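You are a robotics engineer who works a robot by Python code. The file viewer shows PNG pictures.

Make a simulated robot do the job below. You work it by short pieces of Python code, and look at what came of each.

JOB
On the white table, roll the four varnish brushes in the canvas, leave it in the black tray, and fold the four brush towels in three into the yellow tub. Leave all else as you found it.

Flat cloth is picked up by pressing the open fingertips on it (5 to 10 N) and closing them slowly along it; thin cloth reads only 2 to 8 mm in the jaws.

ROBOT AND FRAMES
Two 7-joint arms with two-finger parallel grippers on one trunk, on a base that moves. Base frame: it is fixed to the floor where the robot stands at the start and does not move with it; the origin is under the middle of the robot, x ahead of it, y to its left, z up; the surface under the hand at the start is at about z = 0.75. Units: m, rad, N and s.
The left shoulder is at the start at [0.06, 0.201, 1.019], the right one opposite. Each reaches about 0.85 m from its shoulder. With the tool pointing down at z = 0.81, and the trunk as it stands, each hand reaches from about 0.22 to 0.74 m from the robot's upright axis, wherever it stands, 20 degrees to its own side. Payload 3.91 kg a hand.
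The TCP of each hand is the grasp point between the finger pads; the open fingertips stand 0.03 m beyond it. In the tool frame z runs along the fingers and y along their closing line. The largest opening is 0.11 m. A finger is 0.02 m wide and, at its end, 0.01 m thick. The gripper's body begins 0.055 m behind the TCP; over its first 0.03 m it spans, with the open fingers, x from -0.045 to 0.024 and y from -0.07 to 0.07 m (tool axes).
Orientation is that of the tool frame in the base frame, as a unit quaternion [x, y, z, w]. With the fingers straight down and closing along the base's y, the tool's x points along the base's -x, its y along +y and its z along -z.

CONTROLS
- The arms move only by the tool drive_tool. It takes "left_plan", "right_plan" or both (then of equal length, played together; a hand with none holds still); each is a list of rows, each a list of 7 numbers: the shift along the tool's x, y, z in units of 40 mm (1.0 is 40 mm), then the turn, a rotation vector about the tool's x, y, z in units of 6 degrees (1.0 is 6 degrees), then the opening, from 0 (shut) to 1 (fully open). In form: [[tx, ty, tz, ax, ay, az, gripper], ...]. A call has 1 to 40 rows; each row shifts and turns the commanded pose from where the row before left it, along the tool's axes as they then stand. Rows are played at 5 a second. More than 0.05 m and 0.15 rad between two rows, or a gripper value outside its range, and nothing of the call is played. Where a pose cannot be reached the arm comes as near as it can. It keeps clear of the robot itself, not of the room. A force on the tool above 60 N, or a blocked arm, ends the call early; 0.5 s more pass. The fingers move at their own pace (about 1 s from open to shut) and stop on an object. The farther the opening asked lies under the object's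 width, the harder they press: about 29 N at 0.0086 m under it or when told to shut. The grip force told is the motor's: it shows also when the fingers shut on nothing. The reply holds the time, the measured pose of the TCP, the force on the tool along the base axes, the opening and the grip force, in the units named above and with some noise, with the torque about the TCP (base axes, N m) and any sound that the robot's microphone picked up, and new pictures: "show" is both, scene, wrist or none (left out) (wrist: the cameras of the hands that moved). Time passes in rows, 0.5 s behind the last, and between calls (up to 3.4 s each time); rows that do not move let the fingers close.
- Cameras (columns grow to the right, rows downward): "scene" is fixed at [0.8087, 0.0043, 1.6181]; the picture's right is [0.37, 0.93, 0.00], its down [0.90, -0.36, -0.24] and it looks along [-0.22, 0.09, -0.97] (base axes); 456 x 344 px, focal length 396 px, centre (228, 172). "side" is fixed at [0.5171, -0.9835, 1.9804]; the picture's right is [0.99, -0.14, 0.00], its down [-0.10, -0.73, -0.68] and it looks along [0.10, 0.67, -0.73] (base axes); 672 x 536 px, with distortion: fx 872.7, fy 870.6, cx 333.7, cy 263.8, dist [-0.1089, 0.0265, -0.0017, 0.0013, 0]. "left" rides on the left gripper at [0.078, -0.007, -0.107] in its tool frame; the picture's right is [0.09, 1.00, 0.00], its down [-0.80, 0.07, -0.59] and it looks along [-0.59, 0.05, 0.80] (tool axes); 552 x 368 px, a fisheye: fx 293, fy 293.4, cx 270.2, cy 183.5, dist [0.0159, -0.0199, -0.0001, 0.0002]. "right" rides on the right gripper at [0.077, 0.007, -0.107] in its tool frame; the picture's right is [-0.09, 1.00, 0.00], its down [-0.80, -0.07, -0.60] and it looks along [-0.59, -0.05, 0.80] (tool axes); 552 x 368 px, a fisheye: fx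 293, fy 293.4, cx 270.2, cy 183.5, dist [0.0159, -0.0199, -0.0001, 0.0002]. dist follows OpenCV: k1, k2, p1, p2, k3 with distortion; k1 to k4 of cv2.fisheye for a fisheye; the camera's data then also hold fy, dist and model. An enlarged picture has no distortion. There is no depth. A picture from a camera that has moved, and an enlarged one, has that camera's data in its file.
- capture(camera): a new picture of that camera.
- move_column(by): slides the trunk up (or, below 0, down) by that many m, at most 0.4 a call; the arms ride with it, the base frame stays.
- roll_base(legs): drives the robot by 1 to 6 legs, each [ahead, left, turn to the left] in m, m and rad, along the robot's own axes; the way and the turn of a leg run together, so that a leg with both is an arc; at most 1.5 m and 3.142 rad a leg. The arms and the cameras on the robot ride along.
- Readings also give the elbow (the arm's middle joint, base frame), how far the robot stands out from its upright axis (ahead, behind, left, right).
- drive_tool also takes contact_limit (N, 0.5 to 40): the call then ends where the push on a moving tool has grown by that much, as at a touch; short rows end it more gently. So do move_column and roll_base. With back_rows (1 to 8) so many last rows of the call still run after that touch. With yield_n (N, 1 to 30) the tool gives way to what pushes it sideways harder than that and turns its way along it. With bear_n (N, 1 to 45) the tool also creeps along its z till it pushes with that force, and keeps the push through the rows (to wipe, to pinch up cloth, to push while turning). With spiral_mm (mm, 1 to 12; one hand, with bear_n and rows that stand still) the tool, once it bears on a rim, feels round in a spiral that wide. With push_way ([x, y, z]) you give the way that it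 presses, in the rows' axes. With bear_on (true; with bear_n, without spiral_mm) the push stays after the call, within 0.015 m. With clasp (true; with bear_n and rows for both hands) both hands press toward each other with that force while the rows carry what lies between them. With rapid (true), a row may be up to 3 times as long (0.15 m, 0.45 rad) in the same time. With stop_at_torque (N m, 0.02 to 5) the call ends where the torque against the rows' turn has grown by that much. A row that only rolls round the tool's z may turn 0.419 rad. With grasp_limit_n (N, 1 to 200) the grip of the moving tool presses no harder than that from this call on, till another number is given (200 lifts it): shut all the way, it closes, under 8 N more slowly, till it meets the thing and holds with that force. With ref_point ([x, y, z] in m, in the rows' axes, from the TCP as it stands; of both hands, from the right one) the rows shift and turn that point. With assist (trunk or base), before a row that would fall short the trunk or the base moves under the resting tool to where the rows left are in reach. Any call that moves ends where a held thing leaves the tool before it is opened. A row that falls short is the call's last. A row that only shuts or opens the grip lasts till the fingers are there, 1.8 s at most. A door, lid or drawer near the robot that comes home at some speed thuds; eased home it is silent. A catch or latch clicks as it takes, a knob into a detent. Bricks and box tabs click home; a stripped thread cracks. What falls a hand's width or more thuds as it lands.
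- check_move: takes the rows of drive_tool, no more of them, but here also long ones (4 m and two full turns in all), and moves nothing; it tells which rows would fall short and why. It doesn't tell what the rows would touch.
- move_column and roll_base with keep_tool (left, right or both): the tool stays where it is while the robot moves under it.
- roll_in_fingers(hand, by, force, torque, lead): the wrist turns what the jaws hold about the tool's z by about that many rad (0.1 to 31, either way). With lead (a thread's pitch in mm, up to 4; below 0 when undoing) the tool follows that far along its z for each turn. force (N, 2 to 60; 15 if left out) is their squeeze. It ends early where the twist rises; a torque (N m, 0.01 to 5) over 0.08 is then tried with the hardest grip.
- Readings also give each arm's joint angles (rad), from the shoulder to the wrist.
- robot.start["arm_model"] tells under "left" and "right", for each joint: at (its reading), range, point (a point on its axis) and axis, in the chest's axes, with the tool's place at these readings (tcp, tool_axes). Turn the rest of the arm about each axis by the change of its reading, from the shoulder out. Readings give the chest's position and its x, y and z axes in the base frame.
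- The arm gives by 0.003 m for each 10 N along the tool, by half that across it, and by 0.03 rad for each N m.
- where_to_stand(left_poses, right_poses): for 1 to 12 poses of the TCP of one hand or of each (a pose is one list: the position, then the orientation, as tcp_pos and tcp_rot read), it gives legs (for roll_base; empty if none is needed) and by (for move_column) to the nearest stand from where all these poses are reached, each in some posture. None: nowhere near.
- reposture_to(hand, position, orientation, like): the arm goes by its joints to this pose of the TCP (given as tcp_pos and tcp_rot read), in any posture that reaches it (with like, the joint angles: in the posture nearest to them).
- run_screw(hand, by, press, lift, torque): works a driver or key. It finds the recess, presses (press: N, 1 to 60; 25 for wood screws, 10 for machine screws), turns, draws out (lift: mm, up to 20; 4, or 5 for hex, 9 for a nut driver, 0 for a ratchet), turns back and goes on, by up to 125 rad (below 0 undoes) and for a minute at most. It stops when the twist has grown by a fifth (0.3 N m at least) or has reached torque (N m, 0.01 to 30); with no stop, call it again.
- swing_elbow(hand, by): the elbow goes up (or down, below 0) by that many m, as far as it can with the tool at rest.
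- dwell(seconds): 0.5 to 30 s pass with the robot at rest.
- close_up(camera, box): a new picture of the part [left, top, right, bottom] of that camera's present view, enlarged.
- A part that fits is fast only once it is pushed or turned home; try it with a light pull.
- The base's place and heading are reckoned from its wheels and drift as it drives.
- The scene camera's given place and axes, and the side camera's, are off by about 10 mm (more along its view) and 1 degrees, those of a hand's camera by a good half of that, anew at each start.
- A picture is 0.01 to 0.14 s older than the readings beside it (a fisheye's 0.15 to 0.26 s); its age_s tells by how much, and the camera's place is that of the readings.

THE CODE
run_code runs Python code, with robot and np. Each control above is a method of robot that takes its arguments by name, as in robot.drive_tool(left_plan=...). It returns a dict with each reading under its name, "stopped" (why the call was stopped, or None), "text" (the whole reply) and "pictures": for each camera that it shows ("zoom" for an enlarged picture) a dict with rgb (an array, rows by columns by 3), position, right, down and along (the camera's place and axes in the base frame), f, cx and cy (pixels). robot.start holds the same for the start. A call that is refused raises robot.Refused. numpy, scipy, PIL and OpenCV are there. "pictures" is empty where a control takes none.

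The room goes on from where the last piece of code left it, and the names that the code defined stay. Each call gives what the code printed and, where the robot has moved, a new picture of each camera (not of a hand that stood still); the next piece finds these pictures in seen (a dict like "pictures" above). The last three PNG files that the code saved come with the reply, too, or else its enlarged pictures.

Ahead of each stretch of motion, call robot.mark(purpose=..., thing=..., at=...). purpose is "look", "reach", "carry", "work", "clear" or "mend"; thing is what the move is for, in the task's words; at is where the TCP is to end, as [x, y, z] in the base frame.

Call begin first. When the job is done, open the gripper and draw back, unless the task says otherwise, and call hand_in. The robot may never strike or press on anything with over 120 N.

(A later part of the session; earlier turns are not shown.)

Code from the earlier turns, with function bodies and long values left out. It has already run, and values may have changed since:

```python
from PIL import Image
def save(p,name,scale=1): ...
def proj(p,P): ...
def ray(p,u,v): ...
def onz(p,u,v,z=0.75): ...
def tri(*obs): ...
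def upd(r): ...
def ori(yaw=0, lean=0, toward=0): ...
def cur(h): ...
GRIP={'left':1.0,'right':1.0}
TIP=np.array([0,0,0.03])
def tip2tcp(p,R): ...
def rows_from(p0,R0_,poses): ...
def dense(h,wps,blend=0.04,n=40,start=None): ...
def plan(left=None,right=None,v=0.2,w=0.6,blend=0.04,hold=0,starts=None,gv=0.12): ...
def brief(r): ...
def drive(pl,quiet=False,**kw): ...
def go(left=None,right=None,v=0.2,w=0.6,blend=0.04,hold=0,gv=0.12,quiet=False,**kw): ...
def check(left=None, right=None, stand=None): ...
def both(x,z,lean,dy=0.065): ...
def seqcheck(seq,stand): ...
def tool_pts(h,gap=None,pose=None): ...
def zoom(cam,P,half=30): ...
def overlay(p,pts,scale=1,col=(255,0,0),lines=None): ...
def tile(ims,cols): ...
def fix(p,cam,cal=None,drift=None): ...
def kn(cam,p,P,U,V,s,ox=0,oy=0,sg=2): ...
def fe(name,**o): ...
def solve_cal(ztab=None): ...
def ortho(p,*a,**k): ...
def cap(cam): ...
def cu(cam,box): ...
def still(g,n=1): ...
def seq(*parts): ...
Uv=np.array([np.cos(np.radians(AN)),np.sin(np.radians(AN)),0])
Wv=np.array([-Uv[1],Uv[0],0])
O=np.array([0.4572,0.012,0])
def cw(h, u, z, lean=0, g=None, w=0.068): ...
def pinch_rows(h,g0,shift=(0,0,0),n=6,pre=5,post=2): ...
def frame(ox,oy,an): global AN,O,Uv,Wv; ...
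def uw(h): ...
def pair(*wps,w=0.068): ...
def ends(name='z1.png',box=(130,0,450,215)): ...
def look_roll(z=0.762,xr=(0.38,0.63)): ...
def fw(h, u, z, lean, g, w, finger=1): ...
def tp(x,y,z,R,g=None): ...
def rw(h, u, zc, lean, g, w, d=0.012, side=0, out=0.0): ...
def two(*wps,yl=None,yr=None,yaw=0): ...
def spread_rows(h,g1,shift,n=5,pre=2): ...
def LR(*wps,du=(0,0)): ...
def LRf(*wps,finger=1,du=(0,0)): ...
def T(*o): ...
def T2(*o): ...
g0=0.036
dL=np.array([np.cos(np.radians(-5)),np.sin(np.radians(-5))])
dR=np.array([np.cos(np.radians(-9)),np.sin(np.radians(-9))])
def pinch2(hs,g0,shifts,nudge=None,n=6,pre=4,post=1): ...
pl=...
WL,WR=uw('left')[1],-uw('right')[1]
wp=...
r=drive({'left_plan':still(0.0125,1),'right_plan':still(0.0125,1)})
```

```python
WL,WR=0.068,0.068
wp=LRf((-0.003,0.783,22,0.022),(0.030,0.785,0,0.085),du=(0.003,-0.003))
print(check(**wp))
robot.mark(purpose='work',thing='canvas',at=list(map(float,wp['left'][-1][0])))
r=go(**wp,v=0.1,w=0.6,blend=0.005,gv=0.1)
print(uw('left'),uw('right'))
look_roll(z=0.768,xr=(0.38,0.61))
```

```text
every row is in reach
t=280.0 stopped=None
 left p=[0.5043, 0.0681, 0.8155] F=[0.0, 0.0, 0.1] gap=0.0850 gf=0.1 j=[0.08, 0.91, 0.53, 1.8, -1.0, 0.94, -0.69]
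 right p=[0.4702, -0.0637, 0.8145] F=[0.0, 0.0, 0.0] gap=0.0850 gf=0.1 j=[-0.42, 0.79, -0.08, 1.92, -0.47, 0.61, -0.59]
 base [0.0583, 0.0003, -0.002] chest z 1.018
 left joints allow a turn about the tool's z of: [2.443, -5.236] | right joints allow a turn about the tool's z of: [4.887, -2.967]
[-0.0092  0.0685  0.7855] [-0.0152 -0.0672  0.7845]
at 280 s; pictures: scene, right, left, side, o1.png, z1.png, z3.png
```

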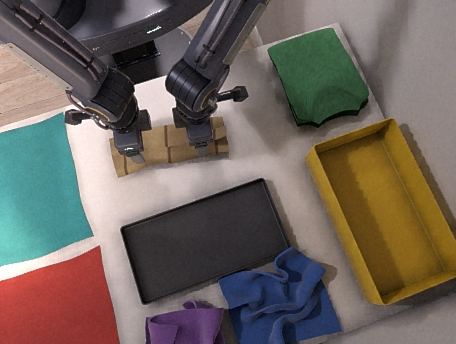

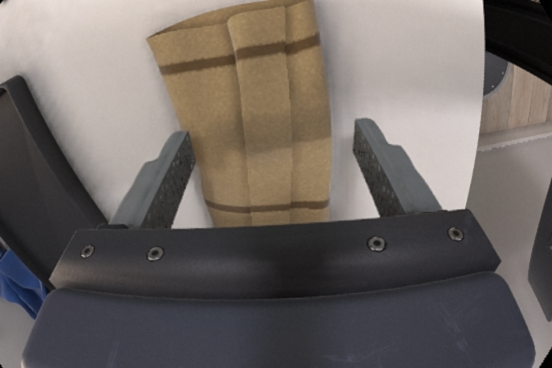

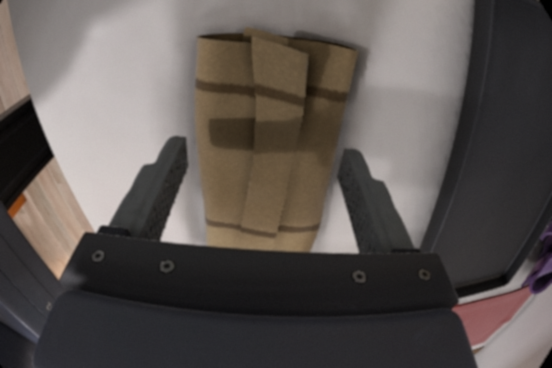

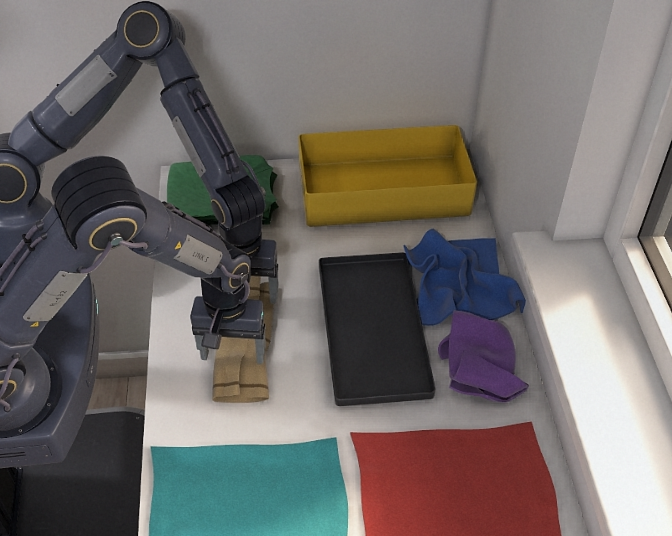

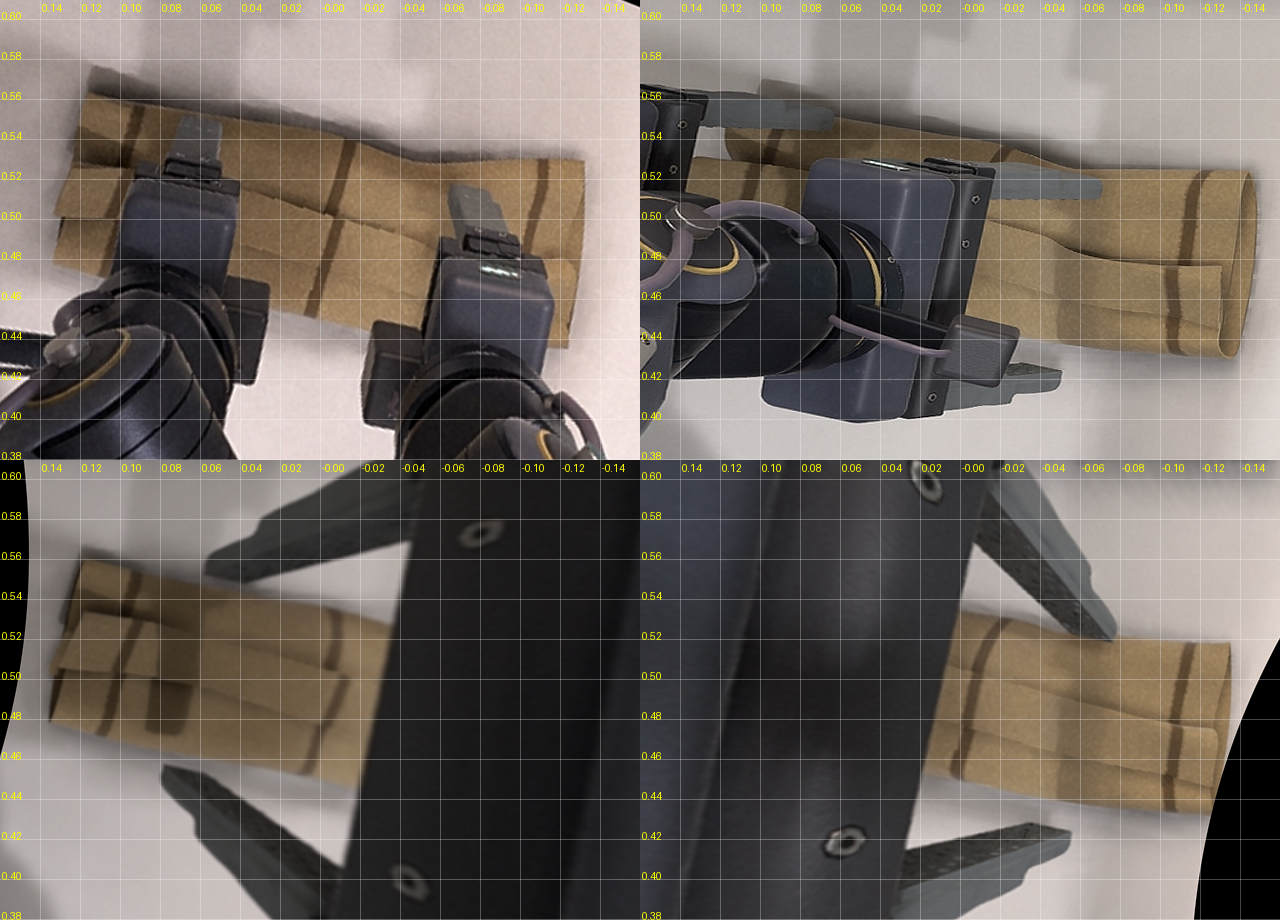

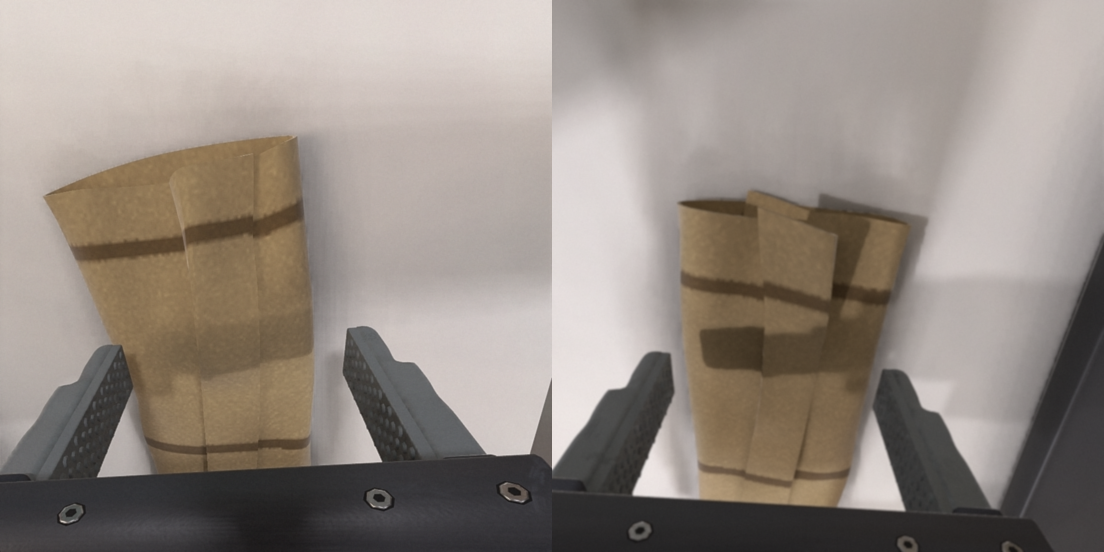

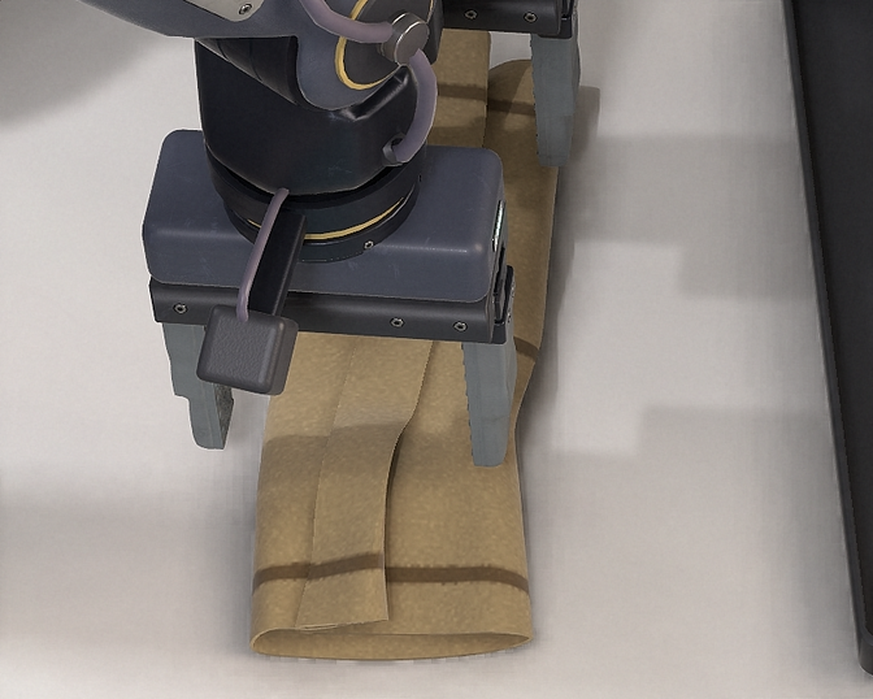

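```python
zl=cu('left',[180,20,370,250]);zr=cu('right',[170,0,360,230]);zs=cu('scene',[140,120,235,180]);zd=cu('side',[200,325,290,410])
tile([Image.fromarray(z['rgb']).resize((828,828),Image.LANCZOS) for z in(zr,zl)],2).save('a.png');save(zs,'b.png',2);save(zd,'c.png',1.5)
```

```text
at 280 s; pictures: a.png, b.png, c.png
```

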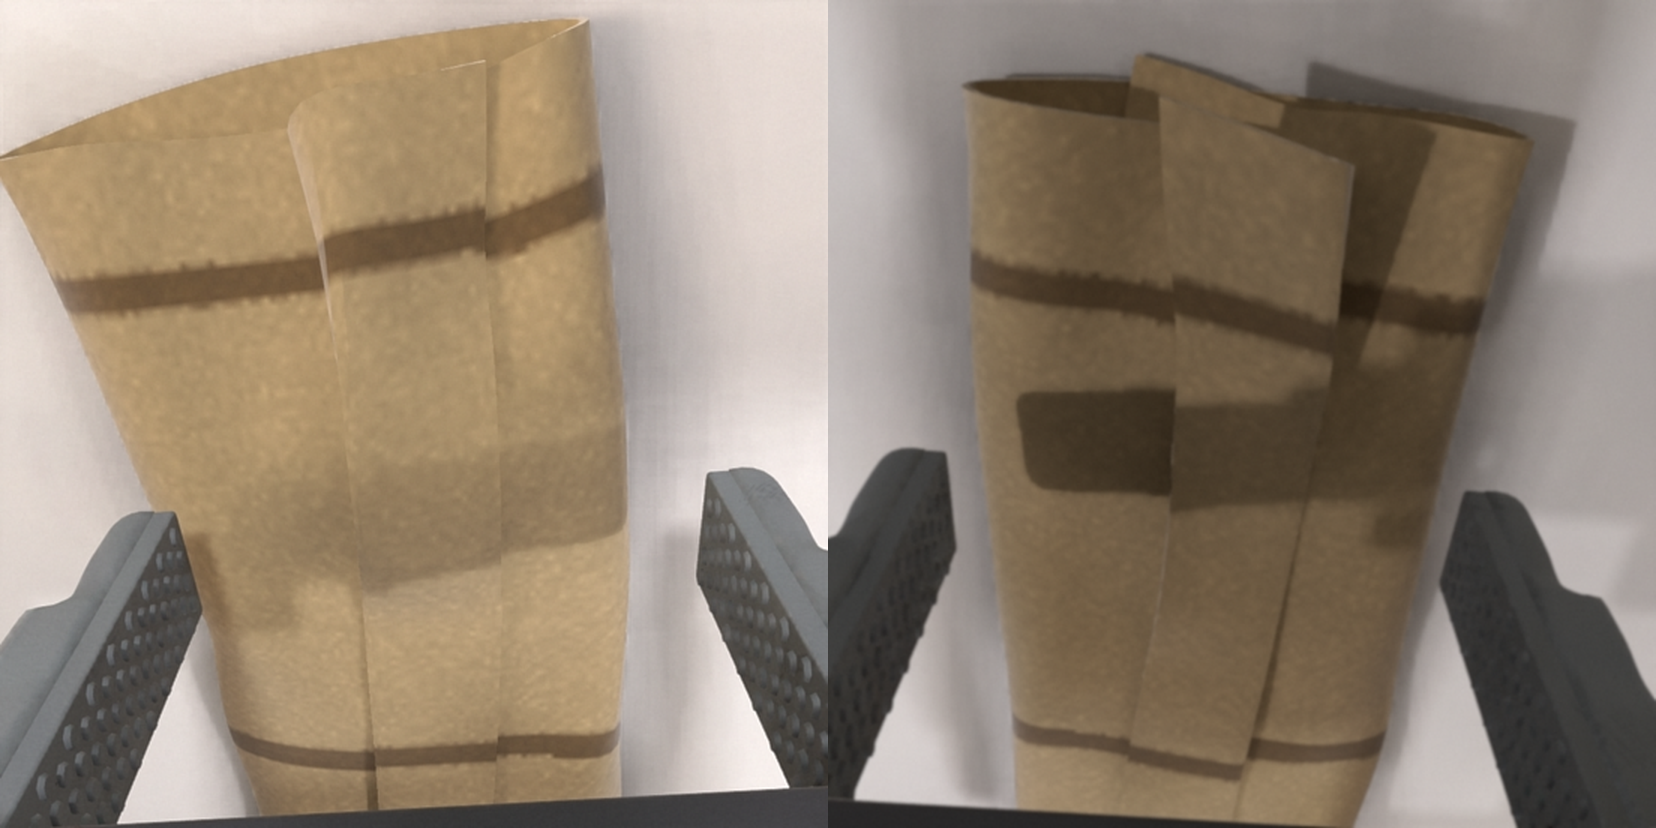

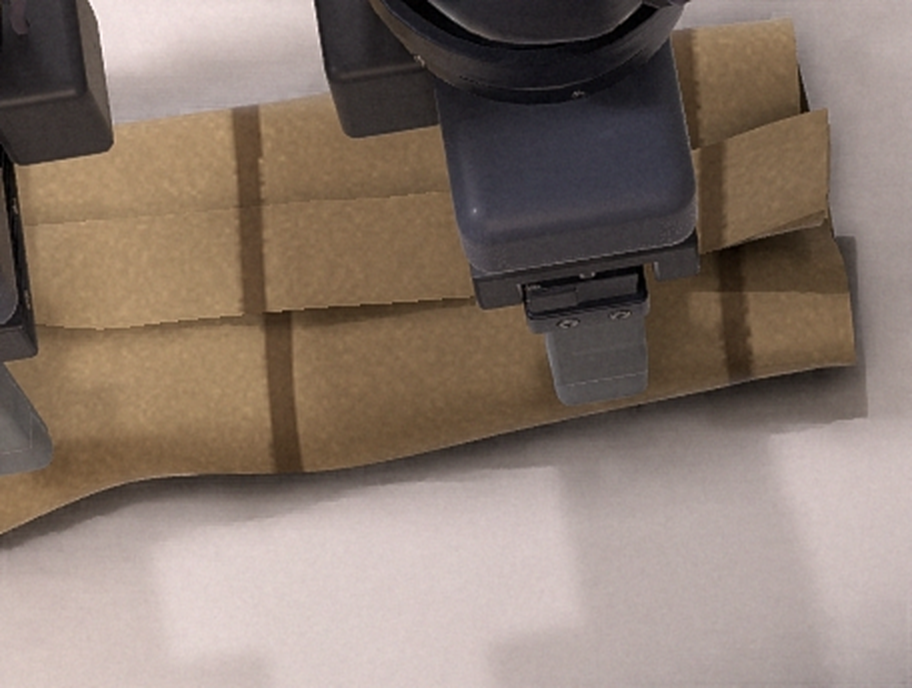

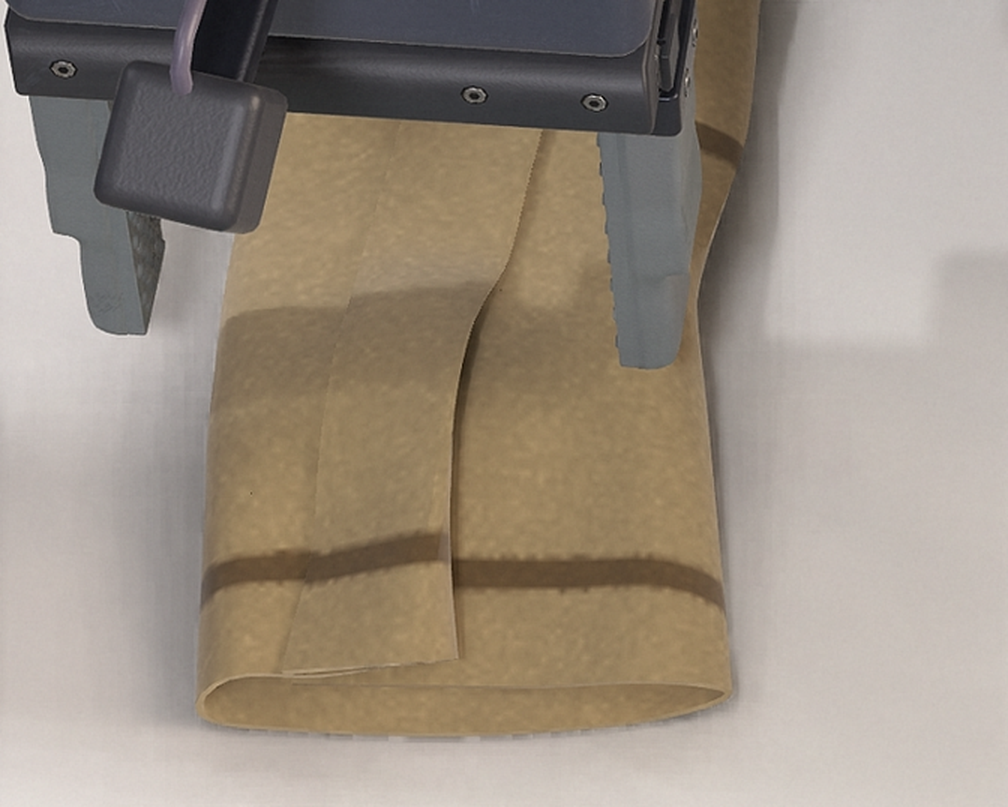

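```python
def TU(*o):
    X,e=tri(*[(p,u/s,v/s) for p,u,v,s in o]);t=X-O;return np.round([t@Uv,t@Wv,X[2]],4),e
print('R edge',TU((zr,486,232,1.5),(zd,308,567,1.5)))
print('R ridge',TU((zr,326,257,1.5),(zd,444,547,1.5)))
print('R main',TU((zr,603,188,1.5),(zd,202,595,1.5)))
print('M edge',TU((zr,496,749,1.5),(zl,1131-828,755,1.5),(zs,249,207,2)))
print('M ridge',TU((zr,376,757,1.5),(zl,1245-828,773,1.5),(zs,256,314,2)))
print('M main',TU((zr,618,738,1.5),(zl,1015-828,730,1.5)))
print('M far',TU((zr,232,738,1.5),(zl,1383-828,742,1.5),(zs,288,470,2)))
print('L edge',TU((zl,1176-828,296,1.5),(zs,710,144,2)))
print('L ridge',TU((zl,1334-828,341,1.5),(zs,712,250,2)))
print('L far',TU((zl,1482-828,316,1.5),(zs,740,378,2)))
```

```text
R edge (array([-0.0247, -0.1107,  0.7644]), [1.2, 1.0])
R ridge (array([ 1.000e-04, -1.106e-01,  7.727e-01]), [1.3, 1.1])
R main (array([-0.0438, -0.1143,  0.7587]), [1.9, 1.6])
M edge (array([-0.0213, -0.0064,  0.7684]), [1.9, 2.5, 2.5])
M ridge (array([ 0.0055, -0.008 ,  0.7702]), [1.9, 2.8, 1.9])
M main (array([-0.0484, -0.0048,  0.7645]), [1.0, 1.0])
M far (array([ 0.0401, -0.0066,  0.7584]), [1.1, 1.2, 0.9])
L edge (array([-0.0162,  0.1039,  0.777 ]), [3.4, 1.7])
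L ridge (array([0.0097, 0.0997, 0.7782]), [0.9, 0.4])
L far (array([0.0367, 0.1012, 0.7636]), [0.9, 0.4])
at 280 s; pictures: none, as the robot has not moved
```

```python
G=0.085
a=LRf((-0.034,0.772,0,G),(-0.033,0.759,0,G),(-0.027,0.7658,0,G),(-0.015,0.7675,0,G),(-0.009,0.7712,0,G),(0.004,0.7715,0,G),finger=-1)
print(check(**a))
robot.mark(purpose='work',thing='canvas',at=list(map(float,a['left'][-1][0])))
r=go(**a,v=0.04,blend=[0.006,0.001,0.002,0.002,0.002],contact_limit=3.0)
print(uw('left'),uw('right'))
look_roll(z=0.768,xr=(0.38,0.61))
```

```text
every row is in reach
t=283.4 stopped=None
 left p=[0.5579, 0.0555, 0.8015] F=[0.3, 0.0, 0.1] gap=0.0850 gf=0.0 j=[0.05, 1.03, 0.53, 1.58, -1.0, 1.0, -0.78]
 right p=[0.5302, -0.0777, 0.8021] F=[0.0, 0.0, 0.0] gap=0.0850 gf=0.0 j=[-0.32, 0.88, -0.06, 1.71, -0.47, 0.7, -0.7]
 base [0.0583, 0.0003, -0.002] chest z 1.018
 left joints allow a turn about the tool's z of: [2.269, -5.236] | right joints allow a turn about the tool's z of: [4.887, -2.793]
[0.046  0.0675 0.7715] [ 0.0464 -0.0688  0.7721]
at 284 s; pictures: scene, right, left, side, o1.png, z1.png, z3.png
```

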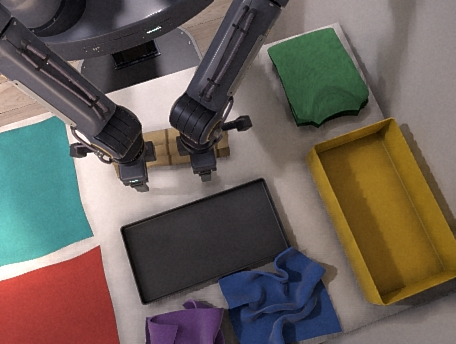

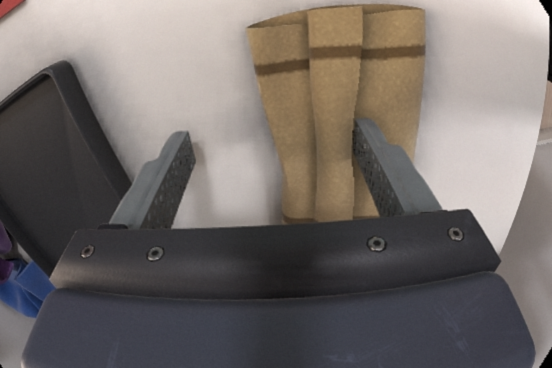

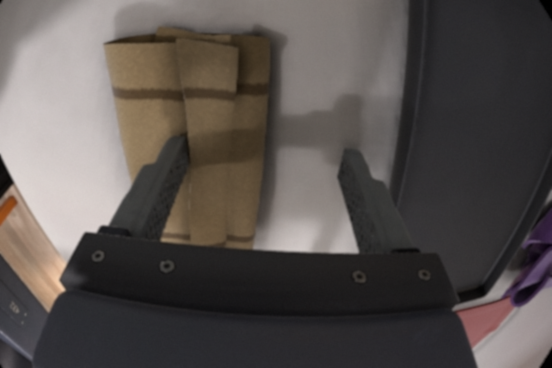

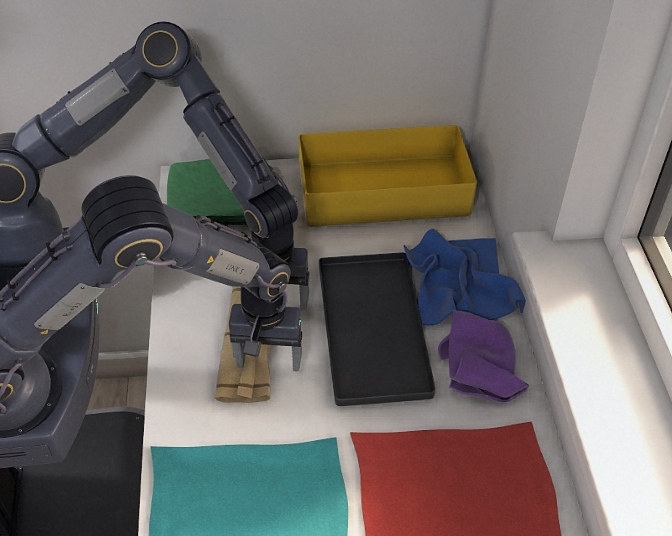

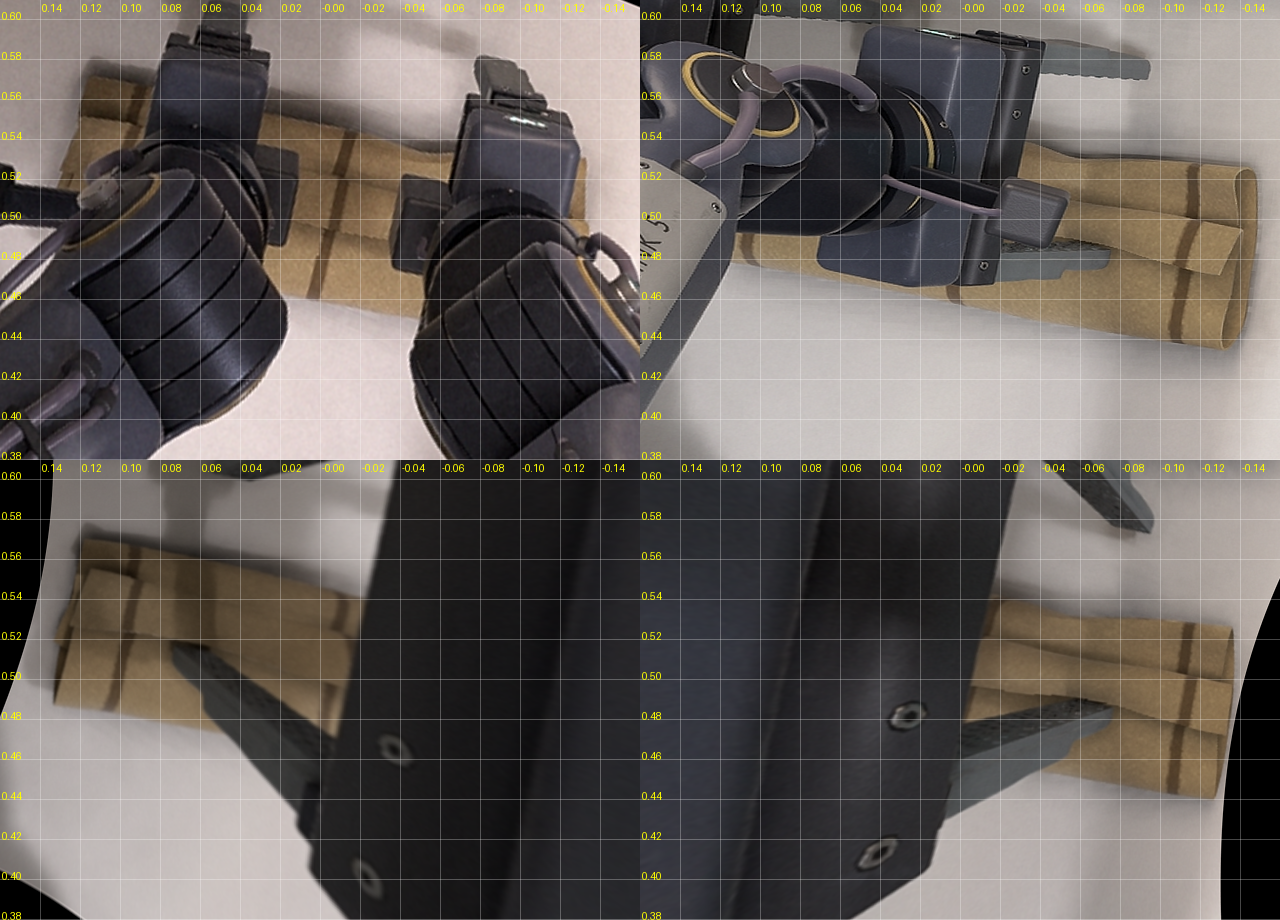

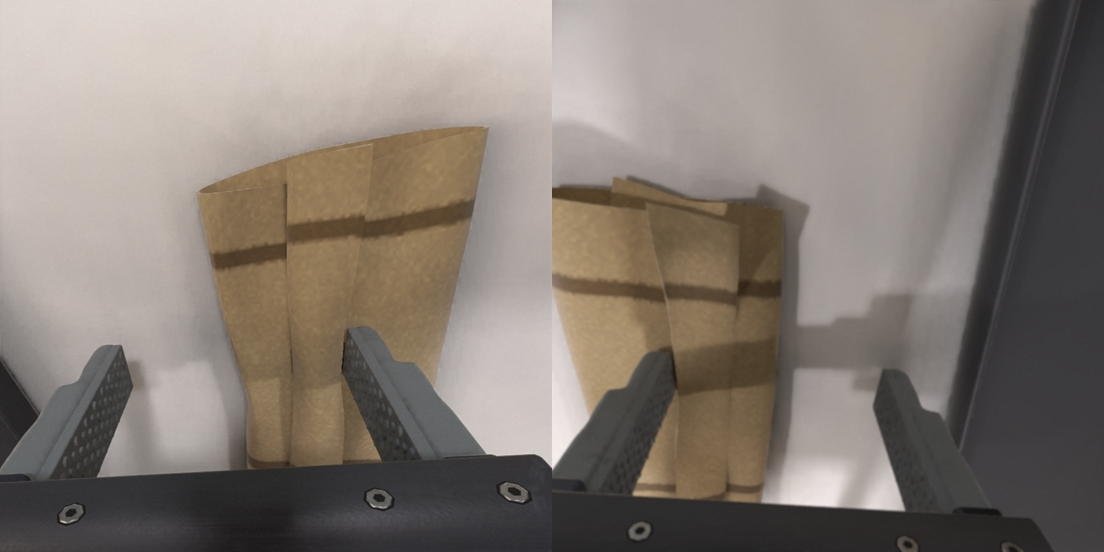

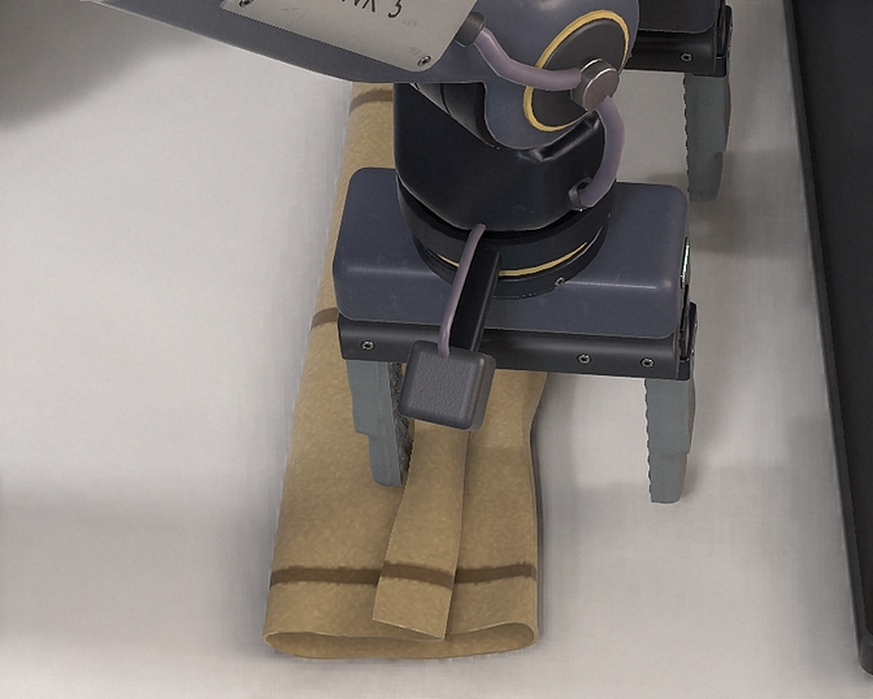

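```python
a=LRf((0.028,0.7713,0,0.072),(0.040,0.7700,0,0.062),finger=-1)
robot.mark(purpose='work',thing='canvas',at=list(map(float,a['left'][-1][0])))
r=go(**a,v=0.04,blend=0.002,contact_limit=3.0)
print(uw('left'),uw('right'))
look_roll(z=0.768,xr=(0.40,0.63))
```

```text
t=285.2 stopped=None
 left p=[0.5829, 0.0512, 0.7994] F=[-0.1, -0.1, 0.2] gap=0.0620 gf=0.0 j=[0.04, 1.09, 0.53, 1.46, -0.98, 1.05, -0.85]
 right p=[0.5548, -0.0813, 0.7996] F=[-0.1, 0.0, 0.1] gap=0.0620 gf=0.1 j=[-0.27, 0.92, -0.04, 1.62, -0.46, 0.74, -0.75]
 base [0.0583, 0.0003, -0.002] chest z 1.018
 left joints allow a turn about the tool's z of: [2.269, -5.061] | right joints allow a turn about the tool's z of: [4.887, -2.618]
[0.0711 0.0685 0.7694] [ 0.0713 -0.0668  0.7696]
at 286 s; pictures: scene, right, left, side, o1.png, z1.png, z3.png
```

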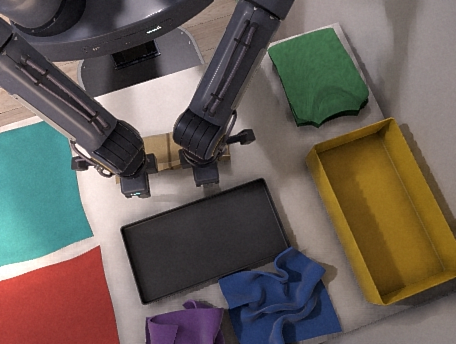

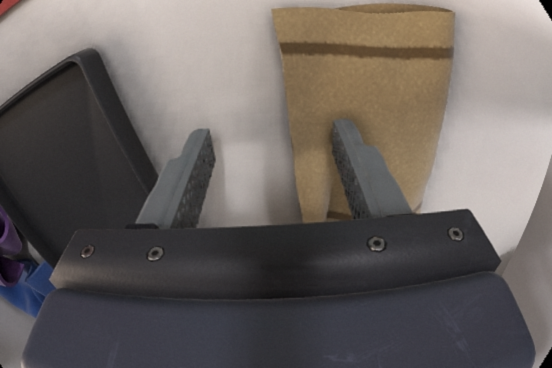

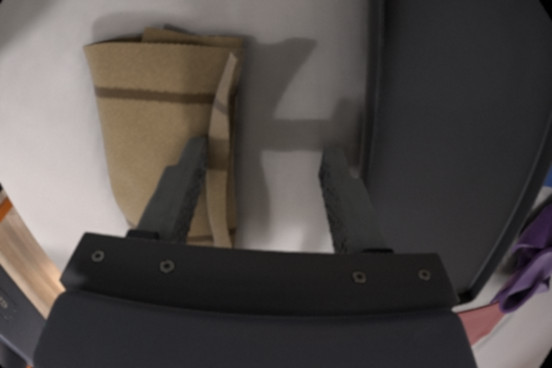

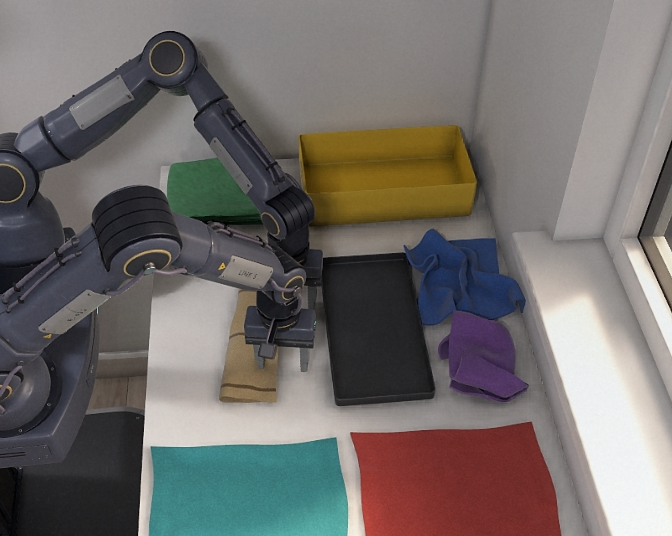

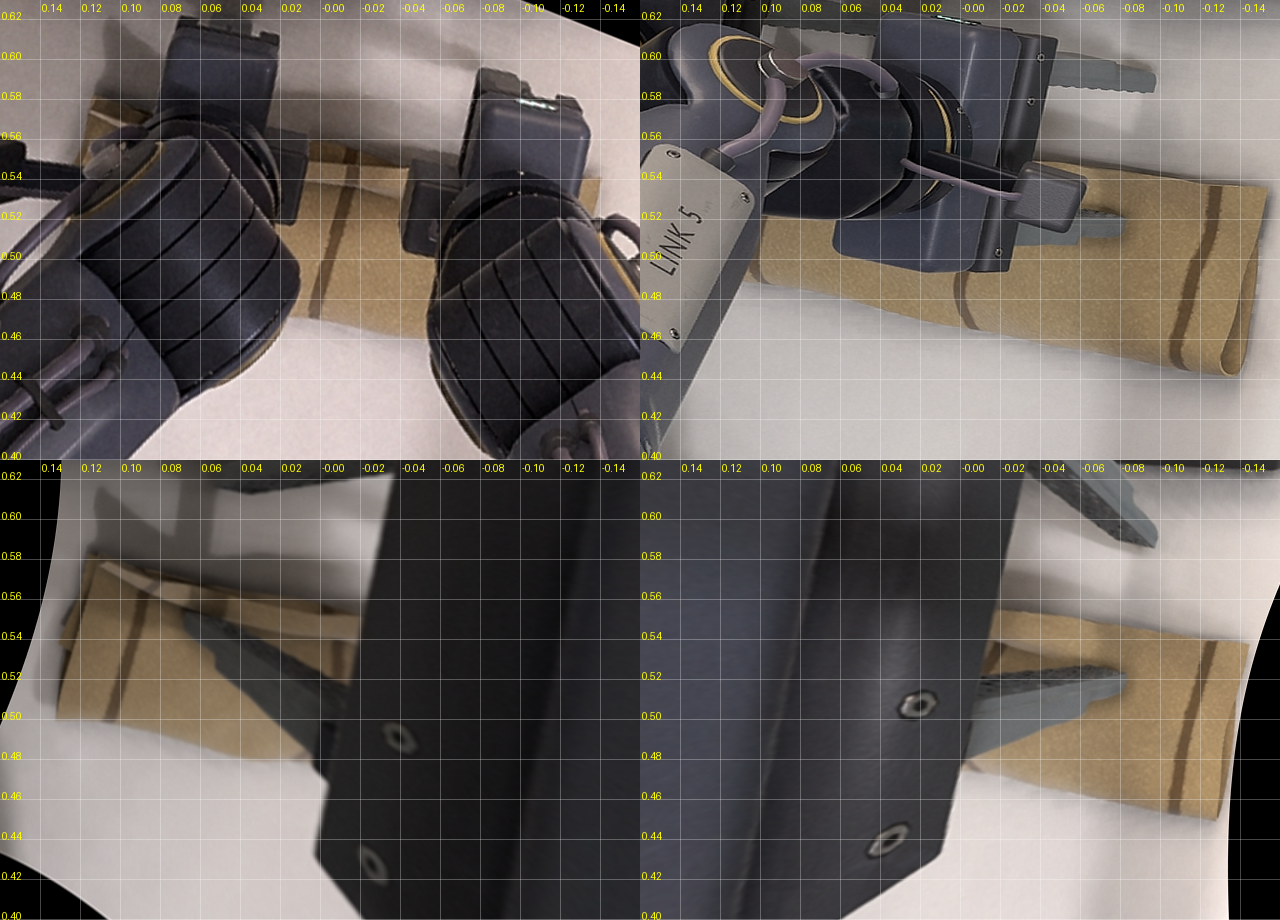

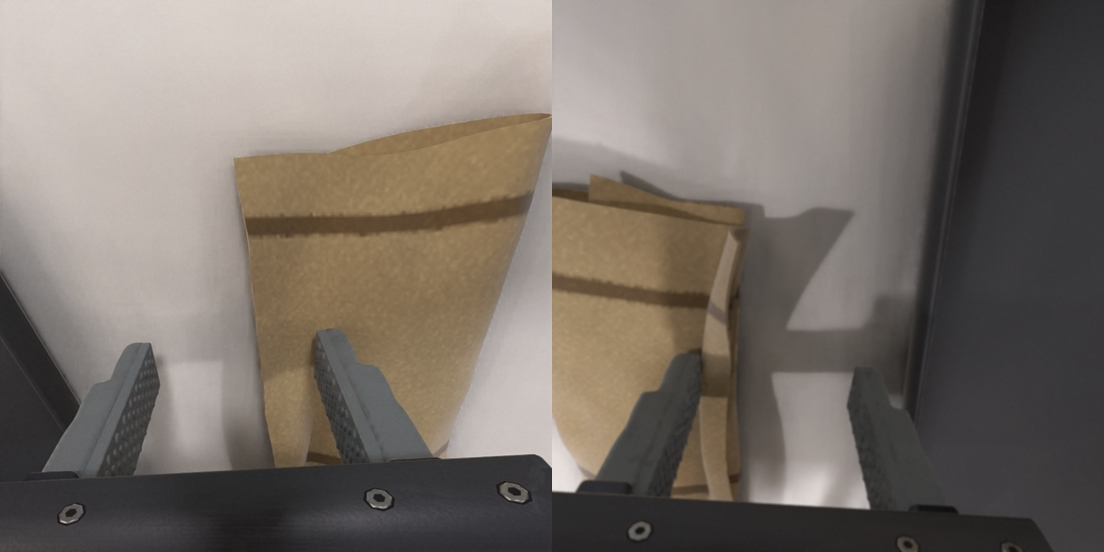

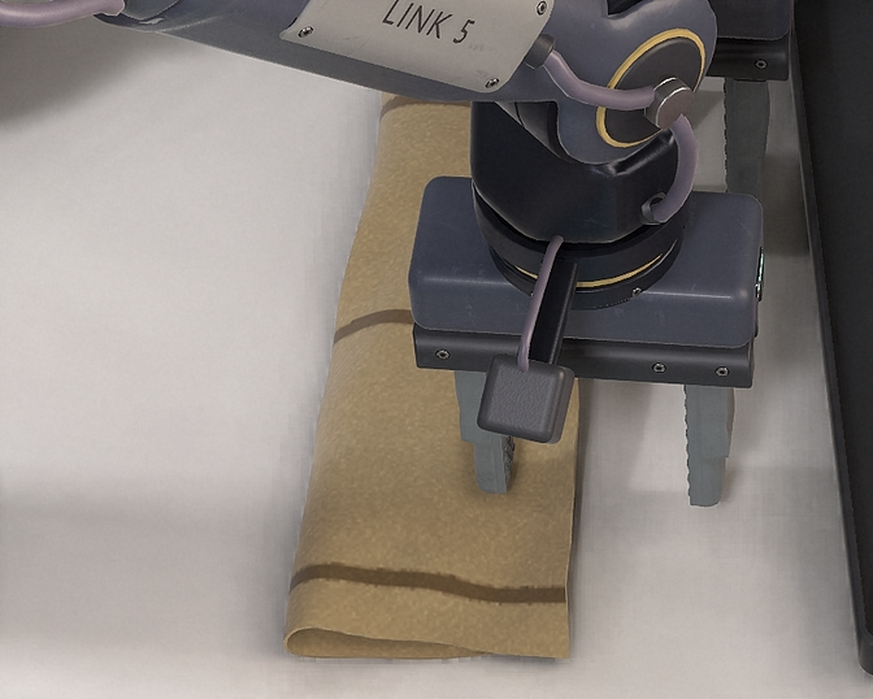

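```python
a=dict(left=[fw('left',0.055,0.7690,0,0.052,WL,-1),fw('left',0.074,0.7640,0,0.036,WL,-1)],right=[fw('right',0.052,0.7680,0,0.054,WR,-1),fw('right',0.064,0.7630,0,0.044,WR,-1)])
robot.mark(purpose='work',thing='canvas',at=list(map(float,a['left'][-1][0])))
r=go(**a,v=0.04,blend=0.004,contact_limit=3.0)
print(uw('left'),uw('right'))
look_roll(z=0.762,xr=(0.40,0.63))
```

```text
t=287.0 stopped=None
 left p=[0.603, 0.046, 0.7941] F=[0.1, -0.2, 0.2] gap=0.0360 gf=0.2 j=[0.02, 1.14, 0.52, 1.36, -0.98, 1.08, -0.89]
 right p=[0.5688, -0.0861, 0.7939] F=[0.1, 0.1, 0.1] gap=0.0438 gf=0.0 j=[-0.25, 0.95, -0.04, 1.56, -0.46, 0.76, -0.78]
 base [0.0583, 0.0003, -0.002] chest z 1.018
 left joints allow a turn about the tool's z of: [2.094, -5.061] | right joints allow a turn about the tool's z of: [4.887, -2.618]
[0.0918 0.0678 0.7641] [ 0.0859 -0.0688  0.7639]
at 287 s; pictures: scene, right, left, side, o1.png, z1.png, z3.png
```

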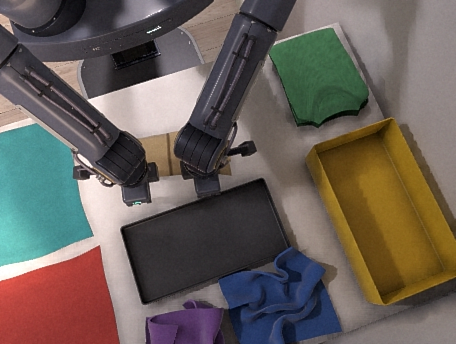

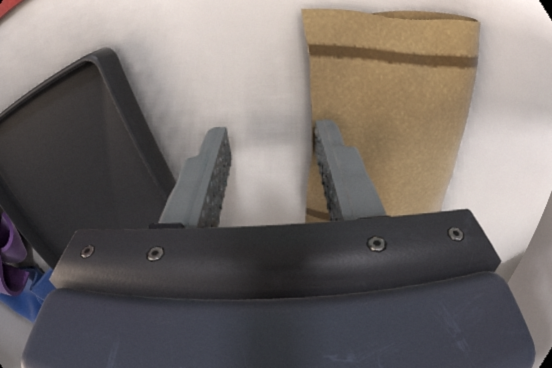

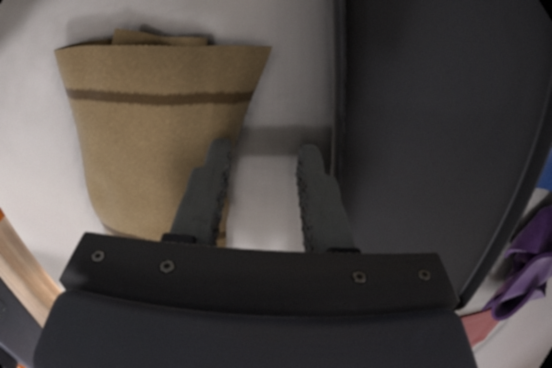

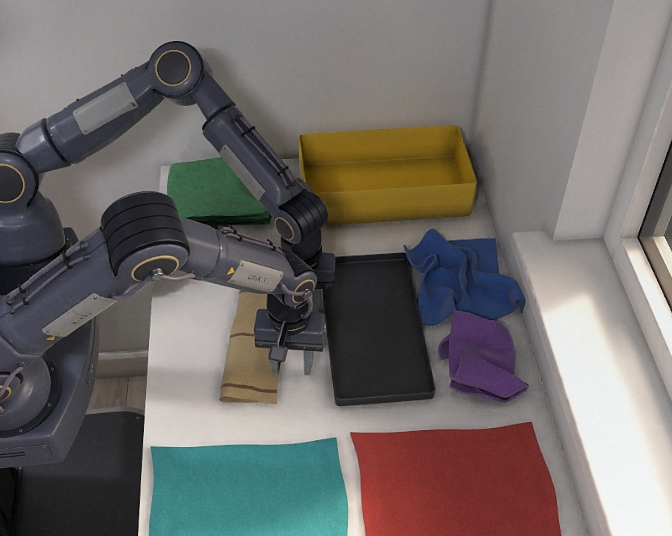

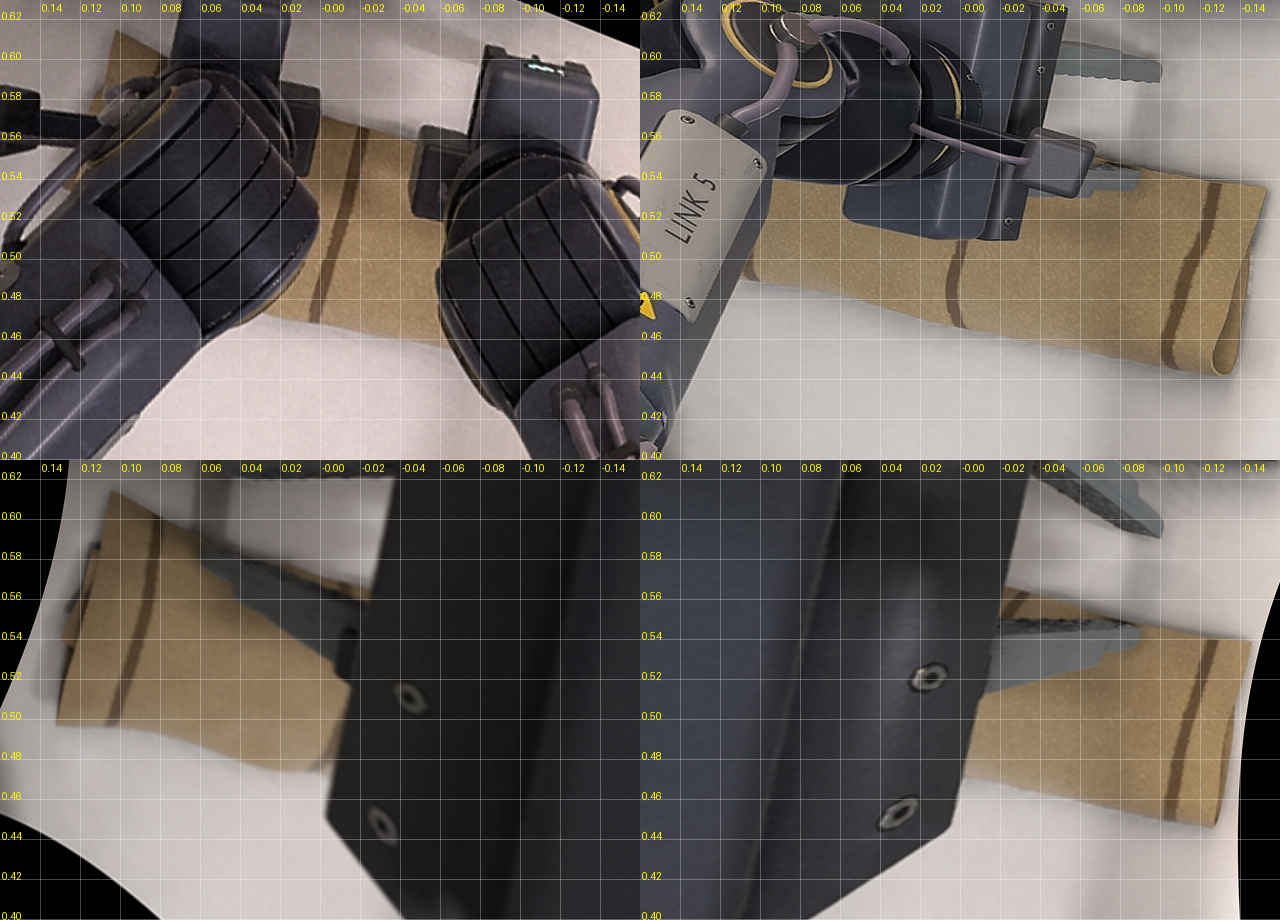

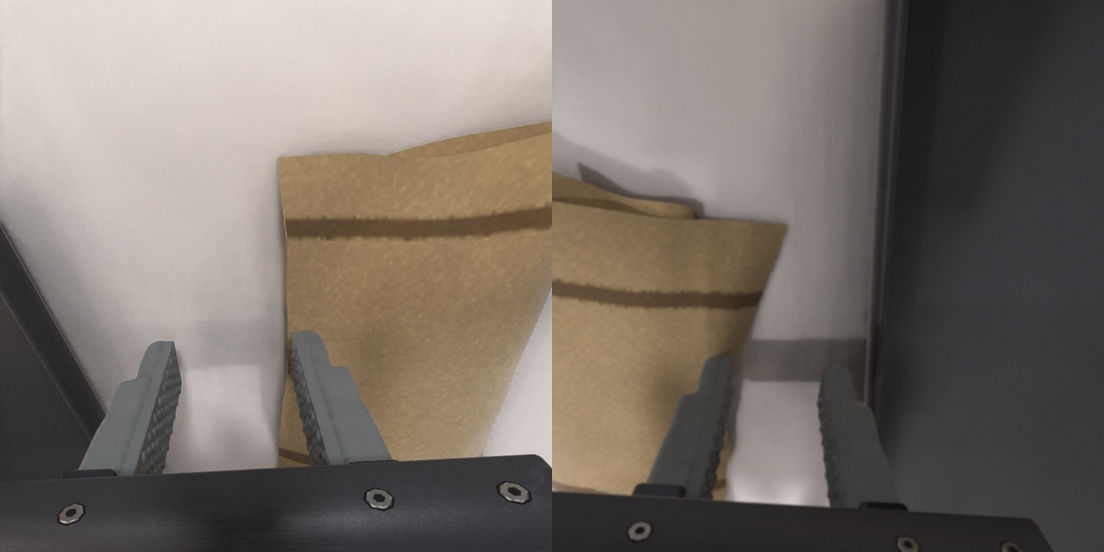

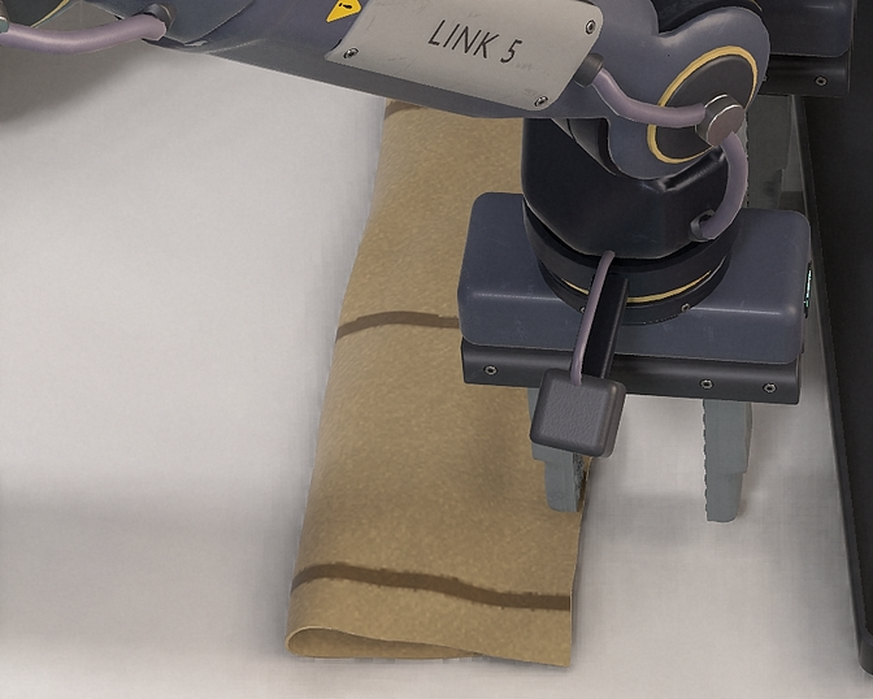

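```python
G=0.108
a=dict(left=[fw('left',0.108,0.779,0,0.04,WL,1),fw('left',0.098,0.779,0,G,WL,1)],right=[fw('right',0.104,0.779,0,0.046,WR,1),fw('right',0.088,0.779,0,G,WR,1)])
print(check(**a))
robot.mark(purpose='mend',thing='canvas',at=list(map(float,a['left'][-1][0])))
r=go(**a,v=0.08,blend=0.004,gv=0.09)
print(uw('left'),uw('right'))
look_roll(z=0.756,xr=(0.40,0.65))
```

```text
every row is in reach
t=288.6 stopped=None
 left p=[0.5569, 0.0574, 0.8088] F=[0.1, -0.3, 0.0] gap=0.1076 gf=0.1 j=[0.06, 1.02, 0.55, 1.58, -1.0, 1.01, -0.79]
 right p=[0.5177, -0.0747, 0.8084] F=[0.1, -0.1, 0.2] gap=0.1076 gf=0.1 j=[-0.34, 0.85, -0.06, 1.76, -0.47, 0.68, -0.68]
 base [0.0583, 0.0003, -0.002] chest z 1.018
 left joints allow a turn about the tool's z of: [2.269, -5.236] | right joints allow a turn about the tool's z of: [4.887, -2.793]
[0.0446 0.0691 0.7788] [ 0.0337 -0.0682  0.7784]
at 289 s; pictures: scene, right, left, side, o1.png, z1.png, z3.png
```

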